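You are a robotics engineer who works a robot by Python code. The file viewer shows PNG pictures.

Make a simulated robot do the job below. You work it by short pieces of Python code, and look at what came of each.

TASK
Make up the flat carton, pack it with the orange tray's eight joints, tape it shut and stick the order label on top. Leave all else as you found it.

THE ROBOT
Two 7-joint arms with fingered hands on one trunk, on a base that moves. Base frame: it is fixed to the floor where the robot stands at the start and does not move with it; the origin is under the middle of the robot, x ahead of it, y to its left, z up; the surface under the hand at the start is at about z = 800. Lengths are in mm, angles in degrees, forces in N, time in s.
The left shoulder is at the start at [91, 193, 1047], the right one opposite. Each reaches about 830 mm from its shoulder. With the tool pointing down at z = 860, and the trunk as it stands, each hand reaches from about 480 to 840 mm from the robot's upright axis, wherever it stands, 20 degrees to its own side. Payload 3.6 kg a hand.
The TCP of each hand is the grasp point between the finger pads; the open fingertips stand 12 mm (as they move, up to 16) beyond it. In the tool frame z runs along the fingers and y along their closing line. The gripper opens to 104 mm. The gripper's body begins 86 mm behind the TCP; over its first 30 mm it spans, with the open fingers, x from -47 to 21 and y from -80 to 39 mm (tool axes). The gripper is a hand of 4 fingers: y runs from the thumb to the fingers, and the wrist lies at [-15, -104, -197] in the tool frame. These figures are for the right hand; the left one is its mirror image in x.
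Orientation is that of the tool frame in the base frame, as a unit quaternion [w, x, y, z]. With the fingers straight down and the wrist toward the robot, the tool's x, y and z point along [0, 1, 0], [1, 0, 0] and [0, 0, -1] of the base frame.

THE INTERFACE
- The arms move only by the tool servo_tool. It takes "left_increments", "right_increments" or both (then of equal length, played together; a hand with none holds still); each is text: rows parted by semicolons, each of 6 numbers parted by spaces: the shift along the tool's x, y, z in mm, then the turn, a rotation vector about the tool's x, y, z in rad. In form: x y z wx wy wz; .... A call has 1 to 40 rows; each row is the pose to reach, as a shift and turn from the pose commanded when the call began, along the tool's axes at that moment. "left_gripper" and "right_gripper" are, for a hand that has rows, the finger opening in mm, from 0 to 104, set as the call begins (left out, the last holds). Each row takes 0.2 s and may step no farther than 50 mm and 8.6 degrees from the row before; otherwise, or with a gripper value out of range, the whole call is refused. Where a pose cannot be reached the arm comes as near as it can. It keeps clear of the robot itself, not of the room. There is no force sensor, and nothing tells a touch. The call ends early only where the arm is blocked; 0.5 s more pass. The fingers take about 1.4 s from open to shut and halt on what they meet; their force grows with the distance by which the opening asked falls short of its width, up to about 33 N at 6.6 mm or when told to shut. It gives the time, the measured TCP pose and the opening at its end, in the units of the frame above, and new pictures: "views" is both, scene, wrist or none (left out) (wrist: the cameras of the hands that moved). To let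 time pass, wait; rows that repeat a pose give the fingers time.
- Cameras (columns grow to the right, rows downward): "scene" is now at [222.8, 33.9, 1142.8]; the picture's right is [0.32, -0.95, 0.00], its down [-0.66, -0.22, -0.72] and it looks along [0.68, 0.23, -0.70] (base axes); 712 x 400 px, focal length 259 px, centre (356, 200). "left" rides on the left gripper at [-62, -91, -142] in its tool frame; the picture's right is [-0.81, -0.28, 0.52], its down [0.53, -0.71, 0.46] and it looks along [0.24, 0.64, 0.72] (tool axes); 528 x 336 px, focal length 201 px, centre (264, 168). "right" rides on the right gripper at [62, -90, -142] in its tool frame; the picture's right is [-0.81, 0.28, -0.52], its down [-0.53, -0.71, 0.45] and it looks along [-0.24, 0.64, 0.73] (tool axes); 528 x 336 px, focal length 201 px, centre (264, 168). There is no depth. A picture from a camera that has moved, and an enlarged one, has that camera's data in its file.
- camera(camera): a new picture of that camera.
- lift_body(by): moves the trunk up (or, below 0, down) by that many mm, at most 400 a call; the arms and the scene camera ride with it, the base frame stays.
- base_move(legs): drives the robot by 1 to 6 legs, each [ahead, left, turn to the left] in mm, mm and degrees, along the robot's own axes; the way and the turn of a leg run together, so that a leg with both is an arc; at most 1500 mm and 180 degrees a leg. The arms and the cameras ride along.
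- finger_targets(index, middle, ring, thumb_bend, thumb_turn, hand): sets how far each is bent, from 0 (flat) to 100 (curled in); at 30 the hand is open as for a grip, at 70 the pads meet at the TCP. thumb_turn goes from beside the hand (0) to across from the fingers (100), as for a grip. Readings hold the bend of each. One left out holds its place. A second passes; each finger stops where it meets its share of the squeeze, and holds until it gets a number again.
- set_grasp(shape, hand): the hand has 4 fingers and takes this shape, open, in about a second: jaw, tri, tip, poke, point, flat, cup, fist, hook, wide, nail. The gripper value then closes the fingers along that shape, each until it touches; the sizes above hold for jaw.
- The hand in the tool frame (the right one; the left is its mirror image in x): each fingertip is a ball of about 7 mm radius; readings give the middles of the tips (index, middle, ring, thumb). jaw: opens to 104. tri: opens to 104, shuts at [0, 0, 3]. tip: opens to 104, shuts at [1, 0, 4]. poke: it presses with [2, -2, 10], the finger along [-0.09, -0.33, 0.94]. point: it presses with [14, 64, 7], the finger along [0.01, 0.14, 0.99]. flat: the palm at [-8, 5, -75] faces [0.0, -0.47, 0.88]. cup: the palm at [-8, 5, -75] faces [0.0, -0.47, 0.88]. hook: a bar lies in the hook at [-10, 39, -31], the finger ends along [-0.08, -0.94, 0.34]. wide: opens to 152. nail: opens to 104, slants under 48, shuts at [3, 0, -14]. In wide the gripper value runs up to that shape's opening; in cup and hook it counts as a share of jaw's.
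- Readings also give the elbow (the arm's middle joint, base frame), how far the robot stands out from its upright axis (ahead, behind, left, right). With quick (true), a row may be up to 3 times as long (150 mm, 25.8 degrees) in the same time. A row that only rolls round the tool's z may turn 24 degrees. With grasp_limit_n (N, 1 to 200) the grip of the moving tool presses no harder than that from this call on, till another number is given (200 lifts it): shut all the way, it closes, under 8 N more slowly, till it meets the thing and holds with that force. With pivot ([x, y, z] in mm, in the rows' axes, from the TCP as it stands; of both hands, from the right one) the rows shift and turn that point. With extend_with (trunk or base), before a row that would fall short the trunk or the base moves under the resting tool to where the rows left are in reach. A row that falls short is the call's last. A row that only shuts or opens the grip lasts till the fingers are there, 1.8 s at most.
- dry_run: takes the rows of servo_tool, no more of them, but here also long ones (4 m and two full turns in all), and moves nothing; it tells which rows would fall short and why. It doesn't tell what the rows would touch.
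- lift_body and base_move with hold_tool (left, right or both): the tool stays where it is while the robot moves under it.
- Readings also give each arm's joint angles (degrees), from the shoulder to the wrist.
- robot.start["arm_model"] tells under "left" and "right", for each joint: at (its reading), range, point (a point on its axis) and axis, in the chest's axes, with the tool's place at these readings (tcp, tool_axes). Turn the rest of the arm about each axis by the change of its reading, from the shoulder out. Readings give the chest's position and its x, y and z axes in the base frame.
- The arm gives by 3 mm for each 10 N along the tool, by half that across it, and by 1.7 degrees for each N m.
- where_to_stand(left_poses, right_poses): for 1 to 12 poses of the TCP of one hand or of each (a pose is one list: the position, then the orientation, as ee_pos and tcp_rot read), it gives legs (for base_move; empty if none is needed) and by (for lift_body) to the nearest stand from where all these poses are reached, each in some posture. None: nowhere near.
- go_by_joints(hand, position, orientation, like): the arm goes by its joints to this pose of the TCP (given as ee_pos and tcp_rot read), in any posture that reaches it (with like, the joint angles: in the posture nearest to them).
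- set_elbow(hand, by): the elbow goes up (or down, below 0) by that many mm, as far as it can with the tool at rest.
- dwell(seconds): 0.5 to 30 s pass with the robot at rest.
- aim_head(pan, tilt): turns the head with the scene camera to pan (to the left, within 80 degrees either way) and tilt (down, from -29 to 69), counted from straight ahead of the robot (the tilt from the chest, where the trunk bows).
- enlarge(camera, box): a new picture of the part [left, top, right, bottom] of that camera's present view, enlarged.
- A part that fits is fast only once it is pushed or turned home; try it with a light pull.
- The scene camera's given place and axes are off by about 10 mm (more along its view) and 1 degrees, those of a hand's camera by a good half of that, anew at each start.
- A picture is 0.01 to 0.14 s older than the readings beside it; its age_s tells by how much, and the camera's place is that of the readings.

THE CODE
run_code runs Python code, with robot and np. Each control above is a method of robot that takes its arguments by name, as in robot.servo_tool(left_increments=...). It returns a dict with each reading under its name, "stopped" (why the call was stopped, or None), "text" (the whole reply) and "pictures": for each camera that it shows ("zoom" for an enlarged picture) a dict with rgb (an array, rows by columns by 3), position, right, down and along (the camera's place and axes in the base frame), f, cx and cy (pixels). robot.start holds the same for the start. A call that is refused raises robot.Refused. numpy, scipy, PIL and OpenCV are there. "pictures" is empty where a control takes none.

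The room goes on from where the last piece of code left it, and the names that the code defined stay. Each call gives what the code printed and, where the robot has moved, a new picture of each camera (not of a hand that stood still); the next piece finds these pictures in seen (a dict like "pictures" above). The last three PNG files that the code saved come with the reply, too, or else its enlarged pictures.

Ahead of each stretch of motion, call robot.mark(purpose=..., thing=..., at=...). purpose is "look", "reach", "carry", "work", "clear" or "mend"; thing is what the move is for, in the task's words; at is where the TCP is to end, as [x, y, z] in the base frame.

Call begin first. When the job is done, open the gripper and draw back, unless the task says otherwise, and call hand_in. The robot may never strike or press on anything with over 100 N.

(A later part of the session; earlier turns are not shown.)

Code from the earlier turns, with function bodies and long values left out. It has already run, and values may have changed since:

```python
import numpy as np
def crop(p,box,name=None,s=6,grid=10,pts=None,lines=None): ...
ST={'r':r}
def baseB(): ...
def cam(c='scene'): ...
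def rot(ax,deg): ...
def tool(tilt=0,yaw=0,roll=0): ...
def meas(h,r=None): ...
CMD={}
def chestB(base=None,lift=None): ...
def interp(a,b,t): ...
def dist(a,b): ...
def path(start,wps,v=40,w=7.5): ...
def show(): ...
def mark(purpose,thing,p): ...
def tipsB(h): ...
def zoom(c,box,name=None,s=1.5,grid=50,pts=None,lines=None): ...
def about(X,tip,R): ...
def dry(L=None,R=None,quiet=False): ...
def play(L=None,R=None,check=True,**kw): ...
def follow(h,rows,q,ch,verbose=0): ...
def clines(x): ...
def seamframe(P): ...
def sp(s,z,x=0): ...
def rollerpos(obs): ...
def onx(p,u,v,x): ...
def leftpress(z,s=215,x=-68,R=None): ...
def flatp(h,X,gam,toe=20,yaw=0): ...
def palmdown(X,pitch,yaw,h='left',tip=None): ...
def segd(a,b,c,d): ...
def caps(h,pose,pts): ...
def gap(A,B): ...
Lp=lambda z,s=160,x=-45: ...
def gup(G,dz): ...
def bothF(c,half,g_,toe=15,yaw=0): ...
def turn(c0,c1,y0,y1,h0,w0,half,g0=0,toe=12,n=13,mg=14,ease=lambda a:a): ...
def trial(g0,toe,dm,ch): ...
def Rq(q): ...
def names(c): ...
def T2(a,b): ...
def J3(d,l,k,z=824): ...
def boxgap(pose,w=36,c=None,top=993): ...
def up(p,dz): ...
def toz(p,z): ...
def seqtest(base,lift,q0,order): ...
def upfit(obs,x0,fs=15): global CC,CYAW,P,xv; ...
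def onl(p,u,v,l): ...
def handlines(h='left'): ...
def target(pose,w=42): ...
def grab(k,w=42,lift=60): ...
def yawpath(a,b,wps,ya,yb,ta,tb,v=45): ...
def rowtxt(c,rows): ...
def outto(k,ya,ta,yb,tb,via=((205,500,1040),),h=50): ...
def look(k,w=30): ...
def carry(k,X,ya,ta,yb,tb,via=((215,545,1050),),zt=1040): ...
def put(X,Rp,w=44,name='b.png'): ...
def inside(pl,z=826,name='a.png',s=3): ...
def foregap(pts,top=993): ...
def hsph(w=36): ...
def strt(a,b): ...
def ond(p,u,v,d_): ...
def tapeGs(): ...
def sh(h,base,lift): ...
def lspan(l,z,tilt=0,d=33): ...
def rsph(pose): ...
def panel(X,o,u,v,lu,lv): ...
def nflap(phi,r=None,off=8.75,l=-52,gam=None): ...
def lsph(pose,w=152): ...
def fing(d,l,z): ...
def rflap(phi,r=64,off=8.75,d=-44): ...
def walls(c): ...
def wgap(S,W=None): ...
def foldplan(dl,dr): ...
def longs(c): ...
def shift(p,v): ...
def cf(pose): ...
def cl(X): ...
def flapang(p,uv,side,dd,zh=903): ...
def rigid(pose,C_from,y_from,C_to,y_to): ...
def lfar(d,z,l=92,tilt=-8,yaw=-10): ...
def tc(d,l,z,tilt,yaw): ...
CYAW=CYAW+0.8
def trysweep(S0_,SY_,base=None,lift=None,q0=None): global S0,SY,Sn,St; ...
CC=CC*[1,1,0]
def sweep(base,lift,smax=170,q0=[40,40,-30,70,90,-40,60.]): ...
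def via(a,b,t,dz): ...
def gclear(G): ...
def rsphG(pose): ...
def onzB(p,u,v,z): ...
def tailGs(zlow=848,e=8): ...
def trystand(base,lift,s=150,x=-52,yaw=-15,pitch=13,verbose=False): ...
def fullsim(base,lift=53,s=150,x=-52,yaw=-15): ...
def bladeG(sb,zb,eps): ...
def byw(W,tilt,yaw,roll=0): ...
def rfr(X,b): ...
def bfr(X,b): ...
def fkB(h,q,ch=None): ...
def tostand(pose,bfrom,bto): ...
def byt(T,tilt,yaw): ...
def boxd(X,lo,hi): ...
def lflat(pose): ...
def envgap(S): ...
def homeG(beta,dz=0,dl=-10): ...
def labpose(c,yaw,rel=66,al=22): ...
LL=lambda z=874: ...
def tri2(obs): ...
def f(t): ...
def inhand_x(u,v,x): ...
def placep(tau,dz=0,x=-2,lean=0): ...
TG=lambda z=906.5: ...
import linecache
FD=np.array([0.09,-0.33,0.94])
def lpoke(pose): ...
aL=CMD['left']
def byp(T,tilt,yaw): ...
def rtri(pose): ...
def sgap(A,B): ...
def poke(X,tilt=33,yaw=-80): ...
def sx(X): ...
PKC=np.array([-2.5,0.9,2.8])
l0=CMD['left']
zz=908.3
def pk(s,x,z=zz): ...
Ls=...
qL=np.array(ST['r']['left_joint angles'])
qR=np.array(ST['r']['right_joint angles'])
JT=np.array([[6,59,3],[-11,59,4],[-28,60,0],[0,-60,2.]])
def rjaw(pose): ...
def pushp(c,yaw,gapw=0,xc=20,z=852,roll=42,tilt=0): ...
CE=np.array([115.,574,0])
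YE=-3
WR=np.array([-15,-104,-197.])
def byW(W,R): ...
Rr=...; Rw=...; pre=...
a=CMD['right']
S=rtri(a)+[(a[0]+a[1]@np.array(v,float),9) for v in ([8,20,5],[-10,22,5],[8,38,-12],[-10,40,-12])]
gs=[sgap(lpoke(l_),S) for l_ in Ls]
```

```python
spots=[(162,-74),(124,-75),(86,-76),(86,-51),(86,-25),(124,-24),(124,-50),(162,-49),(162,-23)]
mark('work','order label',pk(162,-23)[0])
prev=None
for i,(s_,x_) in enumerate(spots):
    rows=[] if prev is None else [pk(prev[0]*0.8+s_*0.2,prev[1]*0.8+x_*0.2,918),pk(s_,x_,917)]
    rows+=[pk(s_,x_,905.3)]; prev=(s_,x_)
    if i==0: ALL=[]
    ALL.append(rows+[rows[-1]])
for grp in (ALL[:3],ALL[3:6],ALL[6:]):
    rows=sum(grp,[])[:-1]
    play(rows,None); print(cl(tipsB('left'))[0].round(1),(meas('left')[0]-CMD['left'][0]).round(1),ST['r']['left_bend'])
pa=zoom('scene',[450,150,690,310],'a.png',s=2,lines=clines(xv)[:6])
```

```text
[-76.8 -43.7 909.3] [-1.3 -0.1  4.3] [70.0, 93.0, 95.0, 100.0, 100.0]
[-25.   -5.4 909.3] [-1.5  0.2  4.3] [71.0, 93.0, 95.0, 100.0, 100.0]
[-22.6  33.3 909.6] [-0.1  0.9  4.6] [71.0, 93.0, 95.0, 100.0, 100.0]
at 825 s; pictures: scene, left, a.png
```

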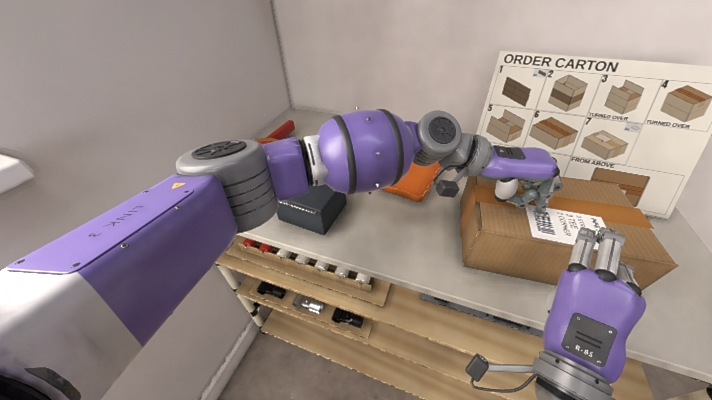

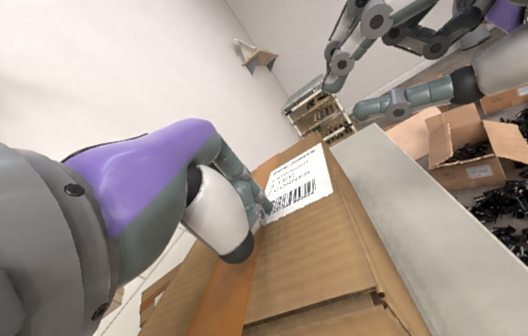

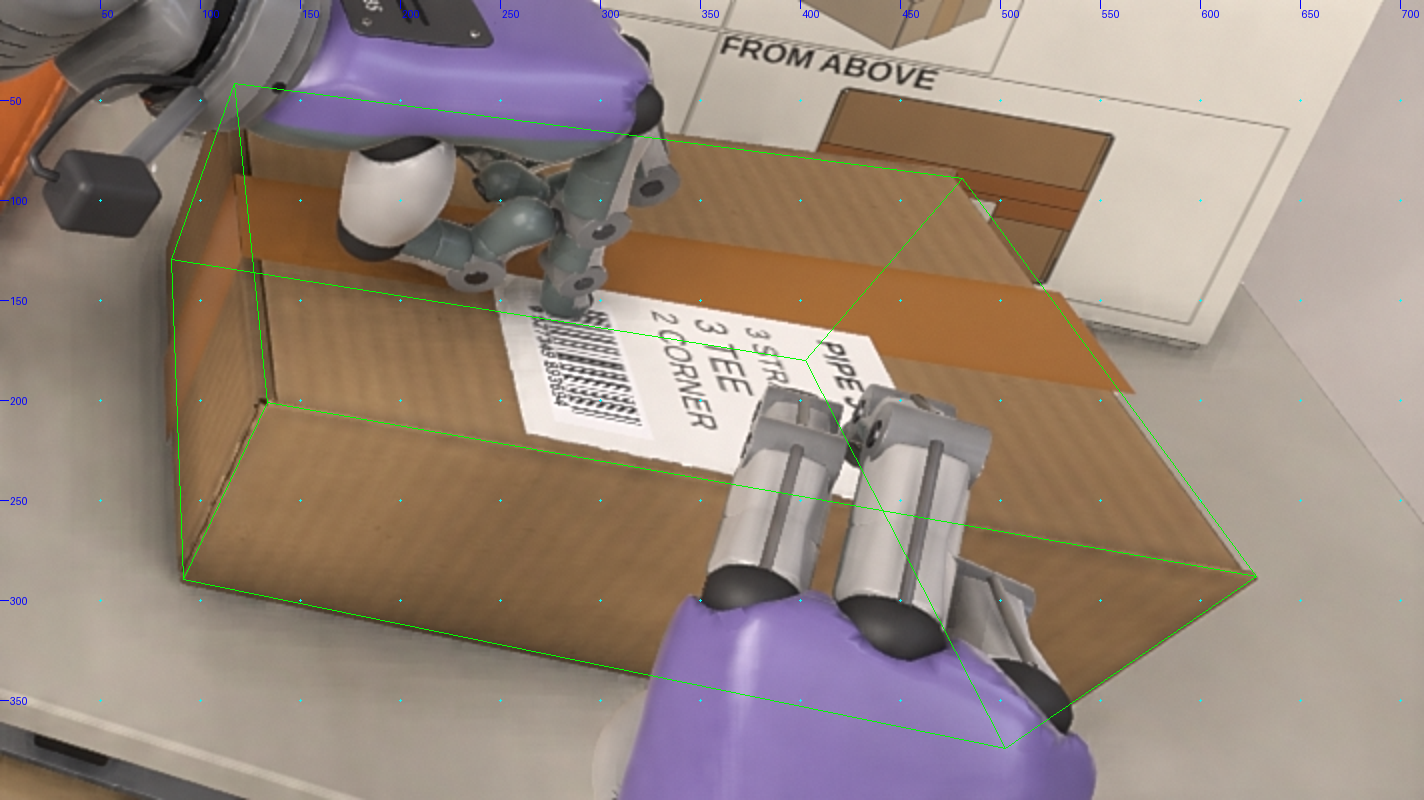

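```python
qL=np.array(ST['r']['left_joint angles']); qR=np.array(ST['r']['right_joint angles'])
l0=CMD['left']; a=CMD['right']
Lw=[shift(l0,[-2,8,25]),byp([120,440,955],33,-76),byp([45,540,927],33,-66),byp([-68,600,818],22,-52),byp([-128,660,630],0,-33),byp([-260,730,450],-25,-15),aL]
Lr=path(l0,Lw,v=48,w=8.2); ol=follow('left',Lr,qL,chestB()); print(len(Lr),[min(envgap(lpoke(p_))) for p_ in Lr],max(o[3][3][1] for o in ol).round(0),max(o[1] for o in ol))
def rtri2(pose,w):
    p,R=pose; h=w/2+7; S=[([6,h,3],8),([-11,h,4],8),([0,-h,2],8),([6,h*0.6+25,-22],10),([-11,h*0.6+25,-22],10),([8,45,-55],12),([-28,25,-45],12),([0,-h*0.6-25,-30],13),([0,-50,-70],16),([-10,10,-78],30),([-10,-35,-115],32),([-15,-70,-152],33),([64,-97,-149],20),([-15,-104,-197],55)]
    return [(p+R@np.array(v,float),r_) for v,r_ in S]
for roll,tilt in [(45,8),(50,14),(35,10)]:
    pre=pushp(CC,CYAW,gapw=38,z=866,roll=roll,tilt=tilt)
    Rw=[byW([-135,290,895],interp(a,pre,0.1)[1]),byW([-70,160,935],interp(a,pre,0.35)[1]),byW([10,30,985],interp(a,pre,0.7)[1]),shift(pre,[-4,-6,30]),pre]
    Rr=path(a,Rw,v=40,w=8); P1=path(pre,[pushp(CC,CYAW,roll=roll,tilt=tilt),pushp(CE,YE,roll=roll,tilt=tilt)],v=25)
    o=follow('right',Rr+P1,qR,chestB()); n=len(Rr)
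    print(roll,tilt,n,'maxerr %.0f'%max(x[1] for x in o),'pre',o[n-1][0].round(0),o[n-1][3][3].round(0),'end',o[-1][0].round(0),o[-1][3][3].round(0),'q2max %.0f'%max(x[0][1] for x in o),'min|q6| %.0f'%min(abs(x[0][5]) for x in o))
    print('   ',[envgap(rtri2(p_,18))[0] for p_ in Rr],[envgap(rtri2(p_,104))[0] for p_ in Rr],min(envgap(rtri2(p_,104))[1] for p_ in Rr+P1))
    print('   ',[sgap(lpoke(l_),rtri2(r_,30)) for l_,r_ in zip(Lr,Rr)][:6]); dry(None,Rr+P1)
```

```text
24 [17, 29, 42, 42, 64, 96, 91, 65, 52, 58, 40, 46, 56, 66, 77, 101, 124, 144, 165, 186, 221, 256, 293, 320] 984.0 0.08908649706850734
45 8 16 maxerr 0 pre [ 84.  70. -56.  63. -41.  47. 158.] [-194.   30. 1027.] end [ 124.   61. -119.  119.    2.  -30.  142.] [-132.   62. 1088.] q2max 91 min|q6| 2
    [21, 12, 5, -5, -13, -10, 3, 17, 31, 42, 54, 51, 47, 44, 40, 35] [23, 4, -7, -8, -8, -13, -1, 12, 24, 35, 47, 45, 44, 43, 42, 37] 33
    [75, 119, 173, 203, 233, 281]
every row is in reach
50 14 16 maxerr 0 pre [ 66.  62. -27.  60. -48.  54. 154.] [-198.   44.  980.] end [ 104.   64. -100.  119.  -12.  -28.  144.] [-155.   50. 1041.] q2max 91 min|q6| 2
    [22, 14, 9, -3, -8, -10, -2, 11, 22, 33, 44, 43, 42, 41, 40, 35] [23, 4, -8, -8, -9, -13, -7, 5, 15, 26, 37, 37, 38, 40, 42, 36] 27
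    [75, 117, 172, 203, 233, 279]
every row is in reach
35 10 15 maxerr 2 pre [103.  76. -83.  74. -41.  34. 159.] [-204.   18. 1065.] end [ 119.   59. -108.  122.   17.  -43.  122.] [-126.   68. 1075.] q2max 91 min|q6| 0
    [21, 12, 5, -5, -13, -2, 15, 35, 56, 73, 65, 57, 48, 40, 35] [24, 5, -7, -8, -8, -5, 13, 32, 51, 68, 61, 54, 48, 42, 36] 32
    [76, 120, 174, 204, 235, 282]
right hand would fall short: row 21, 22 (row 21: joint 3, 7 at its end (1 is at the shoulder); short by 7.0 mm and 1.0 degrees; another posture of the arm reaches the last pose; with extend_with the robot looks for a place from which the rows are in reach)
at 825 s; pictures: scene
```

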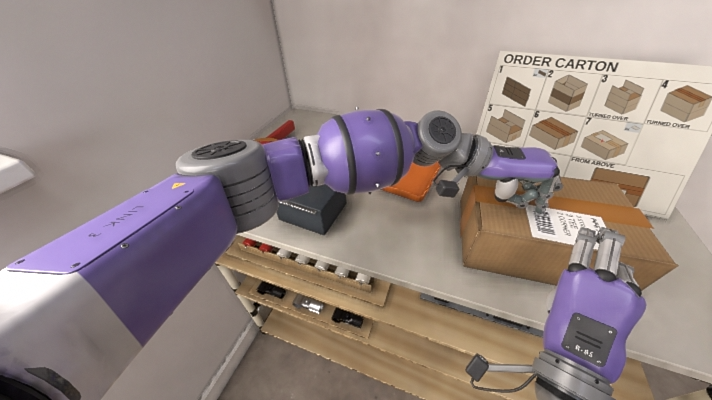

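```python
roll,tilt=50,14
pre=pushp(CC,CYAW,gapw=38,z=866,roll=roll,tilt=tilt)
Rw=[byW([-150,340,905],interp(a,pre,0.03)[1]),byW([-100,270,945],interp(a,pre,0.12)[1]),byW([-45,160,985],interp(a,pre,0.35)[1]),byW([20,35,1005],interp(a,pre,0.7)[1]),shift(pre,[-4,-6,30]),pre]
Rr=path(a,Rw,v=42,w=8); P1=path(pre,[pushp(CC,CYAW,roll=roll,tilt=tilt),pushp(CE,YE,roll=roll,tilt=tilt)],v=25)
o=follow('right',Rr+P1,qR,chestB(),verbose=3); n=len(Rr)
print('   ',[envgap(rtri2(p_,18))[0] for p_ in Rr],[envgap(rtri2(p_,104))[0] for p_ in Rr],min(envgap(rtri2(p_,104))[1] for p_ in Rr+P1))
print('   ',[sgap(lpoke(l_),rtri2(r_,30)) for l_,r_ in zip(Lr,Rr)][:6]); dry(None,Rr+P1); dry(Lr,Rr)
```

```text
0 [ 46. 315. 957.] err 0 0 q [ 60.  56. -75. 136. -80. -96.  81.] elb [-214.   69.  924.] wr [-163.  351.  885.]
   3 [118. 249. 989.] err 0 0 q [ 64.  73. -62. 136. -55. -80.  99.] elb [-232.   19. 1005.] wr [-100.  270.  945.]
   6 [177. 182. 973.] err 0 0 q [ 68.  87. -56. 122. -38. -47. 125.] elb [-266.   -4. 1074.] wr [-46. 160. 985.]
   9 [194. 155. 949.] err 0 0 q [ 70.  90. -55. 108. -41. -17. 147.] elb [-273.   -6. 1087.] wr [ -12.   86. 1002.]
   12 [204. 136. 923.] err 0 0 q [ 53.  80. -28.  88. -38.  19. 149.] elb [-255.    3. 1043.] wr [  32.   17. 1003.]
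   15 [199. 133. 895.] err 0 0 q [ 72.  69. -38.  63. -40.  52. 154.] elb [-204.   29. 1011.] wr [ 77. -33. 982.]
   18 [200. 177. 851.] err 0 0 q [ 69.  67. -41.  69. -37.  42. 151.] elb [-205.   34.  995.] wr [ 78.  10. 938.]
   21 [180. 246. 851.] err 0 0 q [ 69.  72. -51.  88. -36.  23. 158.] elb [-221.   21. 1012.] wr [ 52.  84. 938.]
   24 [161. 315. 851.] err 0 0 q [ 92.  74. -82. 103. -34.   2. 162.] elb [-206.   20. 1042.] wr [ 27. 158. 938.]
   27 [141. 385. 851.] err 0 0 q [ 106.   69. -101.  114.  -17.  -16.  149.] elb [-176.   34. 1052.] wr [  1. 233. 938.]
   29 [128. 431. 851.] err 0 0 q [103.  64. -99. 119. -11. -28. 143.] elb [-156.   50. 1039.] wr [-16. 283. 938.]
    [38, 45, 41, 45, 43, 42, 40, 36, 34, 34, 37, 42, 41, 41, 41, 40, 35] [30, 19, 9, 18, 14, 11, 8, 3, 6, 13, 23, 32, 34, 36, 39, 42, 36] 27
    [71, 91, 143, 163, 195, 246]
every row is in reach
every row is in reach
at 825 s; pictures: scene
```

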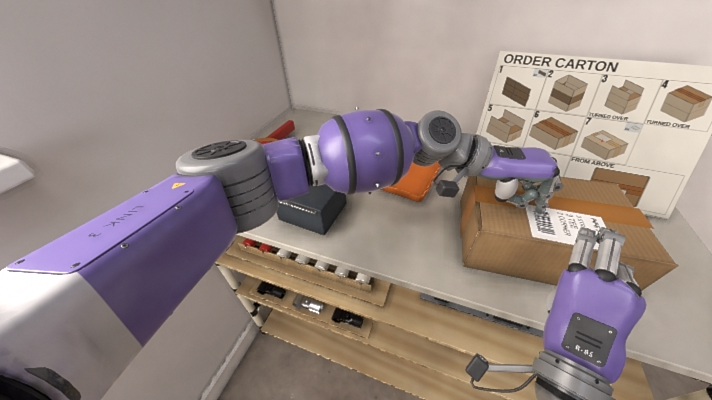

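```python
Rw=[byW([-145,340,915],interp(a,pre,0.03)[1]),byW([-92,270,965],interp(a,pre,0.12)[1]),byW([-35,155,1005],interp(a,pre,0.35)[1]),byW([25,28,1012],interp(a,pre,0.7)[1]),shift(pre,[-4,-6,30]),pre]
Rr=path(a,Rw,v=42,w=8); print([envgap(rtri2(p_,104))[0] for p_ in Rr])
mark('reach','packed carton',pre[0])
play(Lr,Rr,gr=104,grasp_limit_n=200); show(); print(ST['r']['right_fingertips'],cl(tipsB('right')).round(0))
pa=zoom('scene',[450,150,690,310],'a.png',s=2,lines=clines(xv)[:6])
pr=cam('right'); crop(pr,(0,0,528,336),'r.png',2,50)
```

```text
[27, 20, 20, 29, 38, 34, 31, 28, 22, 20, 23, 30, 40, 40, 40, 41, 42, 36]
left [-426.45  760.29  366.9 ] off [ 0.07  0.32 -1.76] 0.2 deg w 0.0 q [  46.   39. -106.   69.   30.  -33.   56.] elb [-345.  864.  844.]
right [202.5  138.37 862.6 ] off [-0.29 -0.71 -2.85] 0.1 deg w 97.9 q [ 75.  68. -47.  60. -32.  49. 147.] elb [-199.   33. 1007.]
base [-434.45  480.22    6.19] lift 52.0 t 831.5
[[8.7, 57.4, 2.9], [-9.5, 59.7, 4.5], [-24.6, -6.9, -55.4], [-0.1, -58.1, 2.4]] [[  75. -175.  881.]
 [  80. -186.  867.]
 [   7. -239.  877.]
 [ -36. -177.  847.]]
at 832 s; pictures: scene, right, left, a.png, r.png
```

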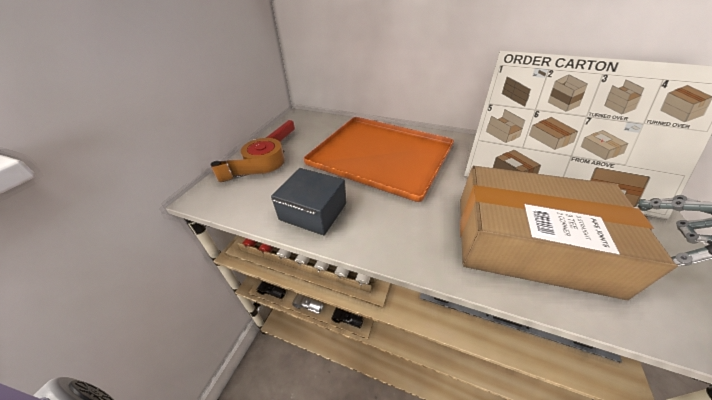

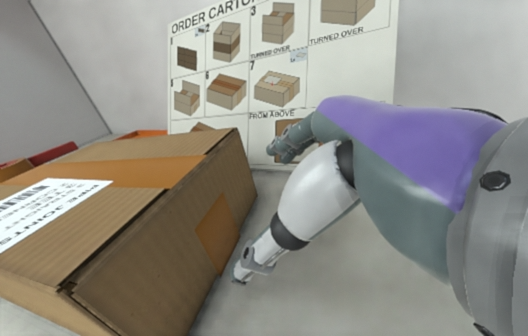

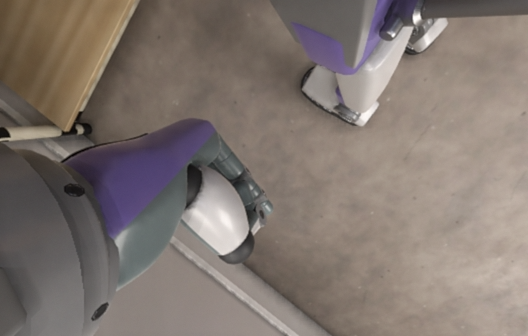

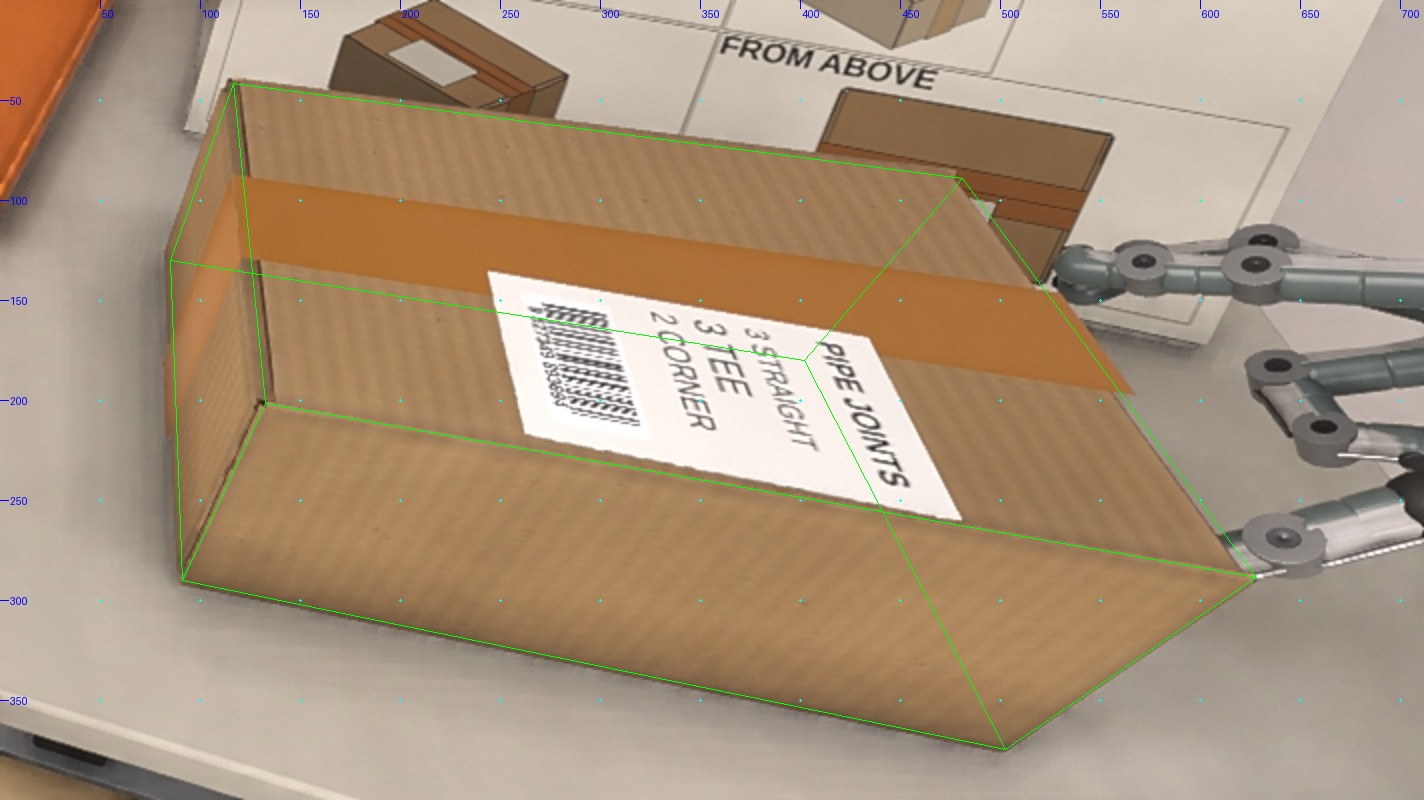

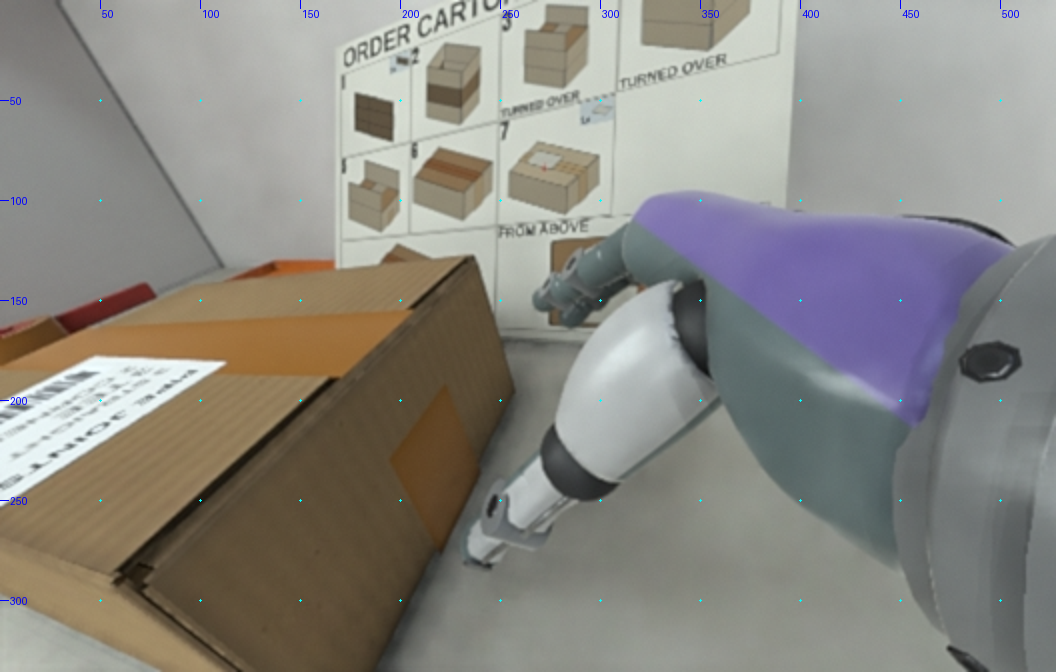

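```python
p1=zoom('right',[110,120,270,290],'r.png',2.2)
p2=zoom('scene',[500,50,712,170],'b.png',2)
p3=zoom('right',[165,0,400,150],'c.png',2.2)
```

```text
at 835 s; pictures: r.png, b.png, c.png
```

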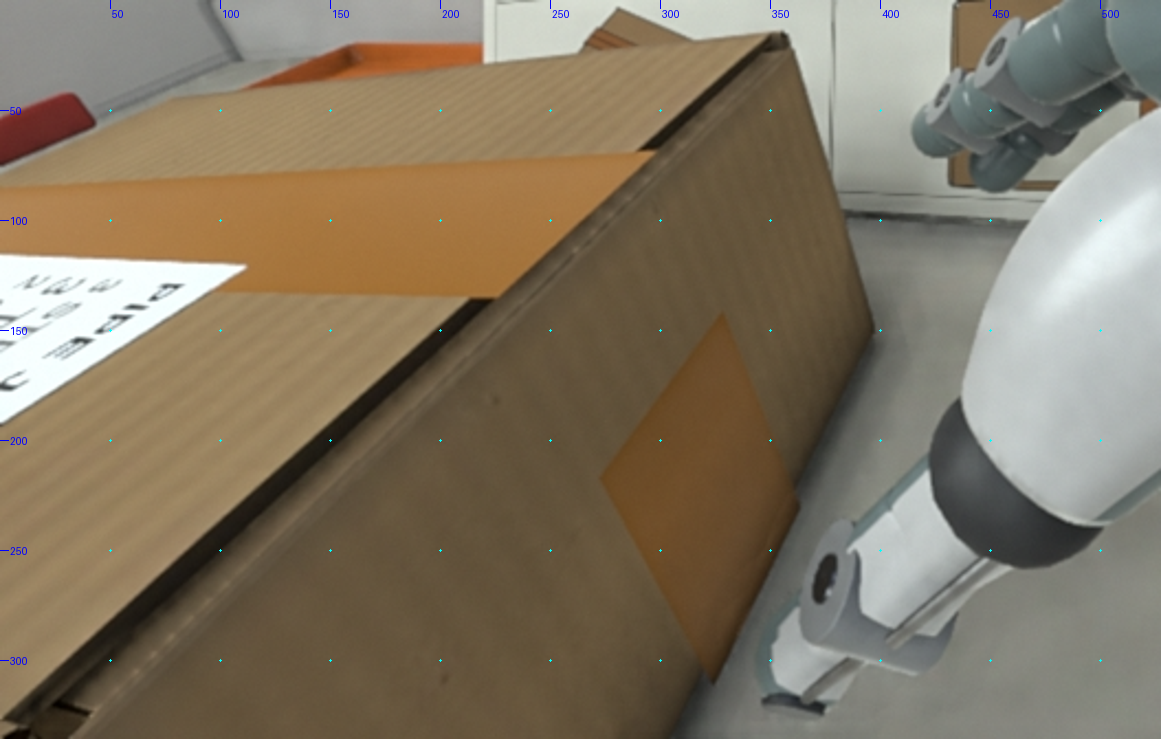

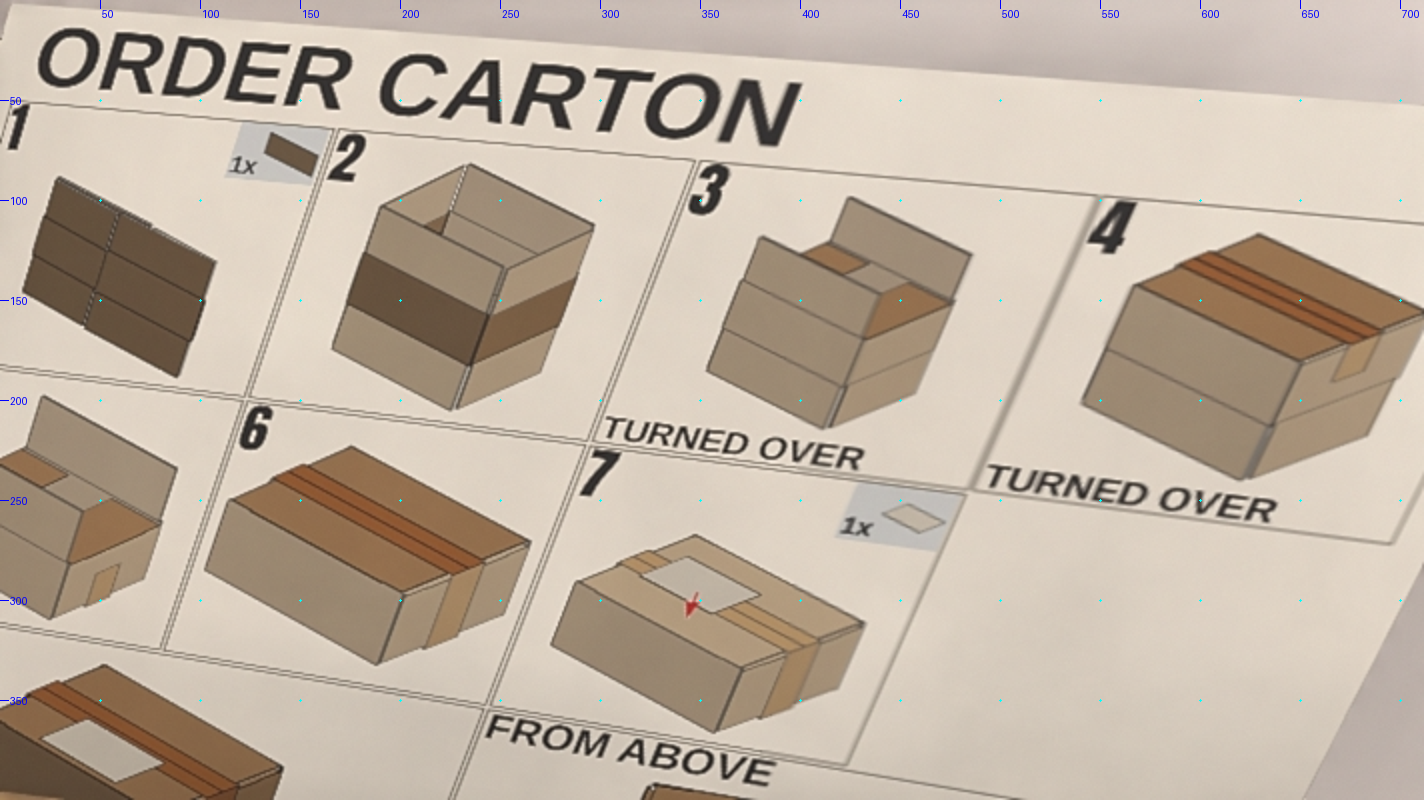

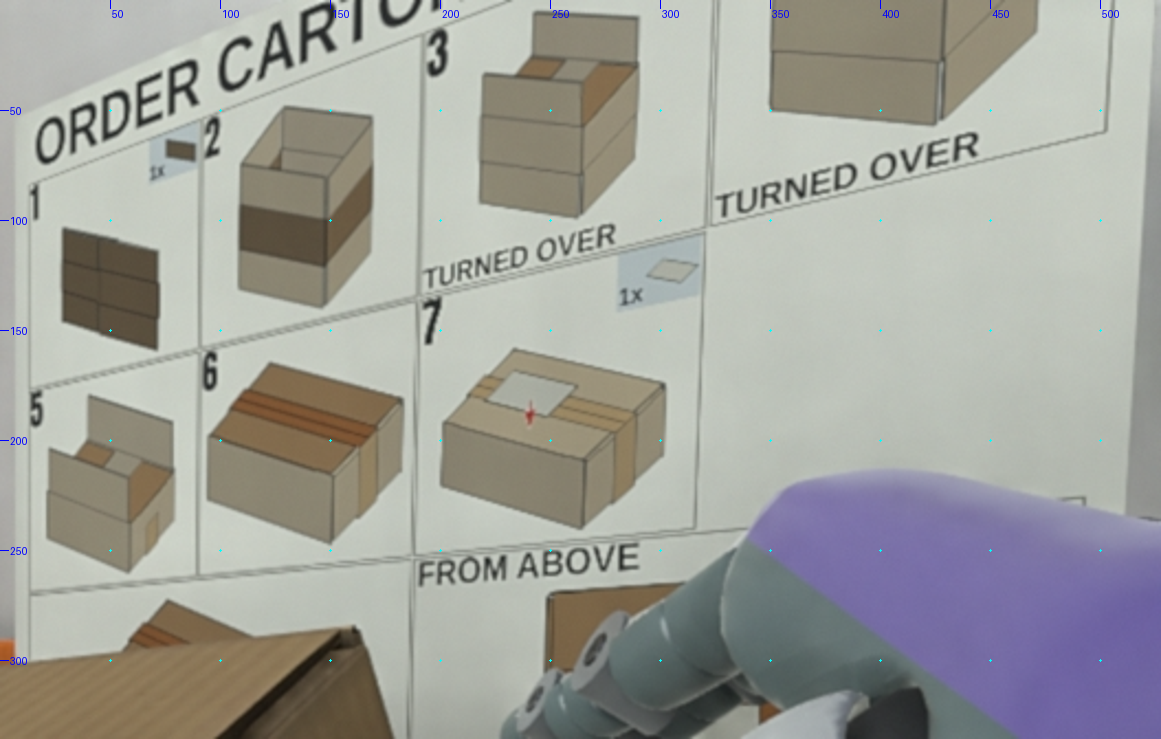

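```python
import re
keys=sorted([k for k in linecache.cache if k.startswith('code')],key=lambda s:int(s[4:]))
SRC={int(k[4:]):''.join(linecache.cache[k][2]) for k in keys}
RT=np.array([[6,59,3],[-11,59,4.]])
def cpt(c,yaw,x,y,z): return np.r_[c[:2],0]+rot([0,0,1],yaw)@np.array([x,y,z],float)
def rpeg(c,yaw,loc,nl,R,gapw=0,z=887):
    "right fingertips on the wall at carton-frame point loc (inward normal nl)"
    n=rot([0,0,1],yaw)@np.r_[nl,0]; T=RT@R.T; X=cpt(c,yaw,loc[0],loc[1],z)-n*(7.5+gapw)
    m=T[0]; lead=max((T-m)@n); return X-m-n*lead,R
def lpeg(c,yaw,loc,nl,R,gapw=0,z=878):
    n=rot([0,0,1],yaw)@np.r_[nl,0]; return about(cpt(c,yaw,loc[0],loc[1],z)-n*(7.5+gapw),PKC,R)
def lpoke(pose):
    p,R=pose; S=[(PKC,7.5),(PKC-18*FD,9),(PKC-42*FD,10),([-8,-19,-23],9),([-5,-40,-49],14),([12,30,-35],13),([28,28,-38],13),([25,0,-45],12),([10,10,-78],30),([10,-35,-115],32),([15,-70,-152],33),([-64,-97,-149],20),([15,-104,-197],55)]
    return [(p+R@np.array(v,float),r_) for v,r_ in S]
def cgap(S,c,yaw): return round(min(boxd((X-np.r_[c[:2],0])@rot([0,0,1],yaw),[-91.5,-131.5,801],[91.5,131.5,906])-r_ for X,r_ in S))
C1=np.array([156.,317,0]); A1=105
def stroke(c0,c1,y0,y1,rl,rn,ll,ln,step=7.5):
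    n=int(np.ceil(abs(y1-y0)/step)); out=[]
    for i in range(n+1):
        t=i/n; c=c0+(c1-c0)*min(1,t*3); y=y0+(y1-y0)*t
        nr=rot([0,0,1],y)@np.r_[rn,0]; nl_=rot([0,0,1],y)@np.r_[ln,0]
        an=np.degrees(np.arctan2(nl_[1],nl_[0]))
        Rr_=tool(-17,14,12*max(0,nr[1])); Rl_=tool(42,-32+0.22*an)
        out.append((c,y,rpeg(c,y,rl,rn,Rr_),lpeg(c,y,ll,ln,Rl_),nr,nl_))
    return out
K1=stroke(CC,C1,CYAW,CYAW-A1,(91.5,-102),(-1,0),(-91.5,104),(1,0))
K2=stroke(C1,C1,CYAW-A1,CYAW-180,(66,131.5),(0,-1),(-66,-131.5),(0,1))
qL=np.array(ST['r']['left_joint angles']); qR=np.array(ST['r']['right_joint angles'])
def off(p_,n,gp,dz=0): return shift(p_,-n*gp+[0,0,dz])
a=CMD['right']; k=K1[0]
Ra_=path(a,[(a[0]+[-5,-5,45],interp(a,k[2],0.2)[1]),off(k[2],k[4],18,48),off(k[2],k[4],10)+(20,)],v=35,w=8)
Lw=[byp([-260,730,450],-25,-15),byp([-135,650,630],0,-25),byp([-85,560,810],25,-32),off(k[3],k[5],45,8),off(k[3],k[5],10)+(20,)]
La_=path(CMD['left'],Lw,v=48,w=8.2)
def trans(k0,k1):
    Rt_=path(k0[2],[off(k0[2],k0[4],14,22)+(25,),off(interp(k0[2],k1[2],0.12),k0[4],12,55),off(interp(k0[2],k1[2],0.9),k1[4],22,55),off(k1[2],k1[4],12,15),off(k1[2],k1[4],8)],v=42,w=8)
    Lt_=path(k0[3],[off(k0[3],k0[5],25,10)+(27,),off(interp(k0[3],k1[3],0.15),k0[5],30,45),off(interp(k0[3],k1[3],0.92),k1[5],25,48),off(k1[3],k1[5],14,10),off(k1[3],k1[5],8)],v=42,w=8)
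    return Lt_,Rt_
Lt_,Rt_=trans(K1[-1],K2[0])
RR=Ra_+[k_[2] for k_ in K1]+Rt_+[k_[2] for k_ in K2]; LL_=La_+[k_[3] for k_ in K1]+Lt_+[k_[3] for k_ in K2]
orr=follow('right',RR,qR,chestB(),verbose=4); print(); oll=follow('left',LL_,qL,chestB(),verbose=4)
print('R app',[cgap(rtri2(p_,104),CC,CYAW) for p_ in Ra_]); print('L app',[min(cgap(lpoke(p_),CC,CYAW),envgap(lpoke(p_))[1]) for p_ in La_])
for K in (K1,K2): print('stroke',[(cgap(rtri2(k_[2],104)[2:],k_[0],k_[1]),cgap(lpoke(k_[3])[1:],k_[0],k_[1])) for k_ in K])
print('trans',[cgap(rtri2(p_,104),C1,CYAW-A1) for p_ in Rt_],[cgap(lpoke(p_),C1,CYAW-A1) for p_ in Lt_])
print(max(o[1] for o in orr),max(o[1] for o in oll))
```

```text
0 [200. 137. 888.] err 0 0 q [ 83.  71. -53.  64. -40.  50. 155.] elb [-198.   27. 1030.] wr [ 85. -23. 995.]
   4 [219. 170. 933.] err 0 0 q [ 150.   59. -131.   67.  -46.   49.  170.] elb [-141.   63. 1161.] wr [ 145.   72. 1120.]
   8 [237. 206. 939.] err 6 3 q [ 151.   36. -144.   52.  -44.   60.  169.] elb [ -75.  159. 1199.] wr [ 211.  172. 1159.]
   12 [206. 191. 907.] err 9 5 q [ 152.   43. -144.   62.  -47.   55.  169.] elb [ -94.  125. 1192.] wr [ 187.  148. 1126.]
   16 [133. 156. 906.] err 11 6 q [ 161.   61. -144.   78.  -54.   58.  169.] elb [-162.   54. 1181.] wr [ 119.   86. 1119.]
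   20 [ 59. 159. 906.] err 20 11 q [ 165.   77. -139.   90.  -61.   64.  169.] elb [-221.   12. 1141.] wr [  63.   58. 1105.]
   24 [ -2. 200. 905.] err 24 17 q [ 70.  97. -42. 110. -63.  59. 169.] elb [-294.   -9. 1123.] wr [ -17.   71. 1093.]
   28 [ -1. 201. 944.] err 0 0 q [ 26. 141. -19. 119. -25.  31. 164.] elb [-258.  105. 1329.] wr [ -28.  135. 1156.]
   32 [120. 203. 961.] err 0 0 q [  4. 143.   1.  93. -26.  41. 168.] elb [-171.  130. 1302.] wr [  89.  153. 1177.]
   36 [234. 205. 942.] err 2 1 q [-24. 144.  28.  57. -37.  55. 169.] elb [ -85.  155. 1216.] wr [ 199.  165. 1159.]
   40 [216. 192. 907.] err 0 0 q [-23. 142.  23.  64. -36.  49. 169.] elb [ -93.  141. 1214.] wr [ 182.  153. 1125.]
   44 [149. 148. 906.] err 0 0 q [-11. 129.  15.  78. -38.  47. 166.] elb [-150.   83. 1224.] wr [ 120.   90. 1120.]
   48 [ 70. 144. 905.] err 0 0 q [ 10. 125.  -5.  97. -38.  42. 166.] elb [-214.   55. 1249.] wr [  43.   76. 1117.]
   49 [ 51. 150. 905.] err 0 0 q [ 15. 126. -10. 102. -38.  39. 166.] elb [-227.   56. 1259.] wr [  24.   81. 1117.]

   0 [-385.  753.  390.] err 0 0 q [  47.   45. -102.   79.   22.  -36.   60.] elb [-344.  887.  860.] wr [-321.  753.  604.]
   4 [-234.  716.  489.] err 0 0 q [ 50.  56. -89. 106.   3. -43.  65.] elb [-345.  933.  909.] wr [-259.  741.  710.]
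   8 [-135.  653.  633.] err 0 0 q [ 56.  62. -82. 130.  -2. -49.  61.] elb [-334.  953.  942.] wr [-223.  710.  830.]
   12 [-95. 581. 776.] err 28 2 q [ 62.  63. -77. 141.  -8. -44.  64.] elb [-319.  956.  953.] wr [-210.  693.  902.]
   16 [-26. 472. 857.] err 4 0 q [ 74.  38. -79. 141. -12. -64.  63.] elb [-219.  870.  901.] wr [-185.  588.  956.]
   20 [ 49. 415. 879.] err 0 0 q [ 78.  25. -76. 126. -14. -59.  63.] elb [-177.  813.  892.] wr [-124.  535.  956.]
   24 [ 96. 450. 879.] err 0 0 q [ 83.  32. -73. 119.  -4. -42.  62.] elb [-175.  850.  924.] wr [-65. 585. 956.]
   28 [166. 464. 879.] err 0 0 q [ 94.  32. -78. 101.   9. -21.  58.] elb [-147.  852.  967.] wr [ 21. 616. 956.]
   32 [237. 440. 879.] err 0 0 q [108.  21. -93.  75.  21.   0.  58.] elb [ -97.  800. 1018.] wr [110. 608. 956.]
   36 [281. 424. 889.] err 0 0 q [ 116.    9. -105.   51.   22.   19.   69.] elb [ -72.  739. 1050.] wr [170. 603. 966.]
   40 [171. 425. 925.] err 0 0 q [105.  28. -84.  99.  16. -21.  60.] elb [-115.  833. 1012.] wr [  36.  586. 1002.]
   44 [ 25. 413. 927.] err 0 0 q [ 88.  28. -78. 134.  -5. -62.  65.] elb [-150.  829.  937.] wr [-136.  548. 1004.]
   48 [ 43. 425. 879.] err 0 0 q [ 83.  31. -79. 127. -11. -52.  67.] elb [-174.  842.  918.] wr [-118.  560.  956.]
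   52 [111. 468. 879.] err 0 0 q [ 91.  38. -79. 114.   1. -28.  65.] elb [-169.  876.  962.] wr [-34. 620. 956.]
   56 [191. 470. 879.] err 0 0 q [104.  32. -89.  90.  13.  -5.  62.] elb [-126.  850. 1008.] wr [ 65. 639. 956.]
   57 [210. 465. 879.] err 0 0 q [107.  28. -93.  83.  14.   1.  63.] elb [-113.  834. 1019.] wr [ 89. 636. 956.]
R app [37, 39, 27, 19, 15, 18, 24, 31, 18, 12, 8]
L app [266, 247, 221, 186, 167, 148, 129, 107, 85, 77, 70, 63, 59, 72, 62, 52, 53, 52, 36, 21, 8]
stroke [(7, 5), (6, 5), (6, 5), (6, 6), (6, 6), (6, 6), (6, 5), (5, 5), (5, 5), (4, 5), (4, 4), (3, 4), (2, 3), (0, 3), (-1, 2)]
stroke [(6, 5), (6, 6), (6, 6), (6, 6), (6, 5), (5, 5), (5, 5), (4, 5), (4, 4), (3, 4), (2, 3)]
trans [7, 14, 19, 31, 29, 28, 27, 26, 26, 28, 12, 12, 8] [25, 25, 29, 22, 15, 12, 12, 12, 16, 14, 8]
28.475245565251726 39.18667454094291
at 835 s; pictures: none, as the robot has not moved
```

```python
RT=np.array([[8.3,2,4.1],[-9.4,3,4.1],[0,-7.6,1.6]])
def rpeg(c,yaw,loc,nl,R,gapw=0,z=868):
    n=rot([0,0,1],yaw)@np.r_[nl,0]; T=RT@R.T; X=cpt(c,yaw,loc[0],loc[1],z)-n*(7.5+gapw)
    m=T.mean(0); lead=max((T-m)@n); return X-m-n*lead,R
def stroke(c0,c1,y0,y1,rl,rn,ll,ln,step=7.5):
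    n=int(np.ceil(abs(y1-y0)/step)); out=[]
    for i in range(n+1):
        t=i/n; c=c0+(c1-c0)*min(1,t*3); y=y0+(y1-y0)*t
        nr=rot([0,0,1],y)@np.r_[rn,0]; nl_=rot([0,0,1],y)@np.r_[ln,0]
        an=np.degrees(np.arctan2(nr[1],nr[0]))     # 0 = pushing away from the robot, 90 = pushing to the left
        f=np.clip(an/60,0,1)
        Rr_=tool(42,48+0.1*an); Rl_=tool(18+14*f,-76+0.26*an)
        out.append((c,y,rpeg(c,y,rl,rn,Rr_),lpeg(c,y,ll,ln,Rl_,z=888-8*f),nr,nl_))
    return out
A1=108
K1=stroke(CC,C1,CYAW,CYAW+A1,(-91.5,-100),(1,0),(91.5,108),(-1,0))
K2=stroke(C1,C1,CYAW+A1,CYAW+180,(-64,131.5),(0,-1),(68,-131.5),(0,1))
def trans(k0,k1):
    Rt_=path(k0[2],[off(k0[2],k0[4],25,12)+(28,),off(interp(k0[2],k1[2],0.18),k0[4],40,55),off(interp(k0[2],k1[2],0.9),k1[4],25,58),off(k1[2],k1[4],16,14),off(k1[2],k1[4],8)],v=45,w=8)
    Lt_=path(k0[3],[off(k0[3],k0[5],18,16)+(27,),off(interp(k0[3],k1[3],0.15),k0[5],25,45),off(interp(k0[3],k1[3],0.92),k1[5],16,45),off(k1[3],k1[5],12,12),off(k1[3],k1[5],8)],v=45,w=8)
    return Lt_,Rt_
Lt_,Rt_=trans(K1[-1],K2[0])
for K in (K1,K2): print('stroke',[(cgap(rtri2(k_[2],0)[3:],k_[0],k_[1]),cgap(lpoke(k_[3])[1:],k_[0],k_[1])) for k_ in K])
print('trans',[cgap(rtri2(p_,0),C1,CYAW+A1) for p_ in Rt_],[cgap(lpoke(p_),C1,CYAW+A1) for p_ in Lt_])
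k=K1[0]; b0=baseB()
Ra_=path(a,[(np.array([120.,135,880]),interp(a,k[2],0.45)[1]),(np.array([45.,165,875]),interp(a,k[2],0.85)[1]),off(k[2],k[4],25),off(k[2],k[4],8)+(20,)],v=40,w=8)
print('R app',[cgap(rtri2(p_,max(0,104-12*i)),CC,CYAW) for i,p_ in enumerate(Ra_)])
for b in [b0,(-410,450,3),(-400,430,0),(-385,410,0),(-375,440,5)]:
    b=np.array(b,float); ch=chestB(b,52); l0=tostand(CMD['left'],b0,b); dl=b[1]-b0[1]
    Lw=[byp([-250,730+dl,450],-25,-15),byp([-125,660+dl,630],0,-30),byp([-65,600+dl,820],22,-50),byp([70,530,925],26,-64),off(k[3],k[5],10,45),off(k[3],k[5],8)+(20,)]
    La_=path(l0,Lw,v=48,w=8.2)
    RR=[a]*2+Ra_+[k_[2] for k_ in K1]+Rt_+[k_[2] for k_ in K2]; LL_=La_+[k_[3] for k_ in K1]+Lt_+[k_[3] for k_ in K2]
    orr=follow('right',RR,qR,ch); oll=follow('left',LL_,qL,ch); QR=np.array([o[0] for o in orr]); QL=np.array([o[0] for o in oll])
    print(b.round(0),'R err %.0f'%max(o[1] for o in orr),QR.min(0).round(0),QR.max(0).round(0)); print('     L err %.0f'%max(o[1] for o in oll),QL.min(0).round(0),QL.max(0).round(0))
```

```text
stroke [(-5, -7), (-5, -5), (-5, -4), (-5, -3), (-5, -3), (-5, -2), (-5, -2), (-5, -1), (-5, -1), (-5, 0), (-4, 0), (-4, 0), (-3, 1), (-3, 1), (-3, 1), (-2, 2)]
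stroke [(-5, -3), (-5, -3), (-5, -3), (-5, -2), (-4, -2), (-5, -1), (-5, -1), (-4, 0), (-4, 0), (-4, 1), (-3, 1)]
trans [25, 28, 38, 26, 18, 10, 8, 17, 5, 12, 3] [18, 20, 27, 20, 15, 15, 15, 16, 9, 4]
R app [33, 29, 26, 23, 10, -3, 13, 16, 19, 3]
[-434.  480.    6.] R err 106 [ 20.  33. -92.   5. -40.  36.  31.] [108. 108. -19. 111.  45. 111. 146.]
     L err 9 [  46.   -8. -103.   11.    2.  -61.  -76.] [116.  74. -59. 141. 121. -21.  64.]
[-410.  450.    3.] R err 0 [ 40.  42. -63.  41. -34.  28.  28.] [ 94. 105. -37. 119.  42.  62. 151.]
     L err 16 [  42.   11. -102.   42.   -7.  -61.  -62.] [113.  81. -55. 141. 117. -15.  72.]
[-400.  430.    0.] R err 0 [ 36.  39. -61.  47. -37.  21.  29.] [ 94. 100. -35. 123.  39.  56. 155.]
     L err 25 [  38.   22. -101.   55.  -13.  -60.  -57.] [111.  87. -50. 141. 115.  -9.  78.]
[-385.  410.    0.] R err 0 [ 37.  44. -70.  58. -37.  18.  19.] [ 93. 100. -34. 128.  48.  49. 157.]
     L err 31 [  36.   27. -101.   62.  -17.  -60.  -55.] [109.  89. -45. 141. 113.  -6.  80.]
[-375.  440.    5.] R err 0 [ 41.  55. -80.  62. -28.  31.  17.] [ 87. 112. -39. 127.  50.  51. 143.]
     L err 30 [  39.   18. -102.   58.  -13.  -62.  -55.] [116.  83. -56. 141. 119. -10.  74.]
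at 835 s; pictures: none, as the robot has not moved
```

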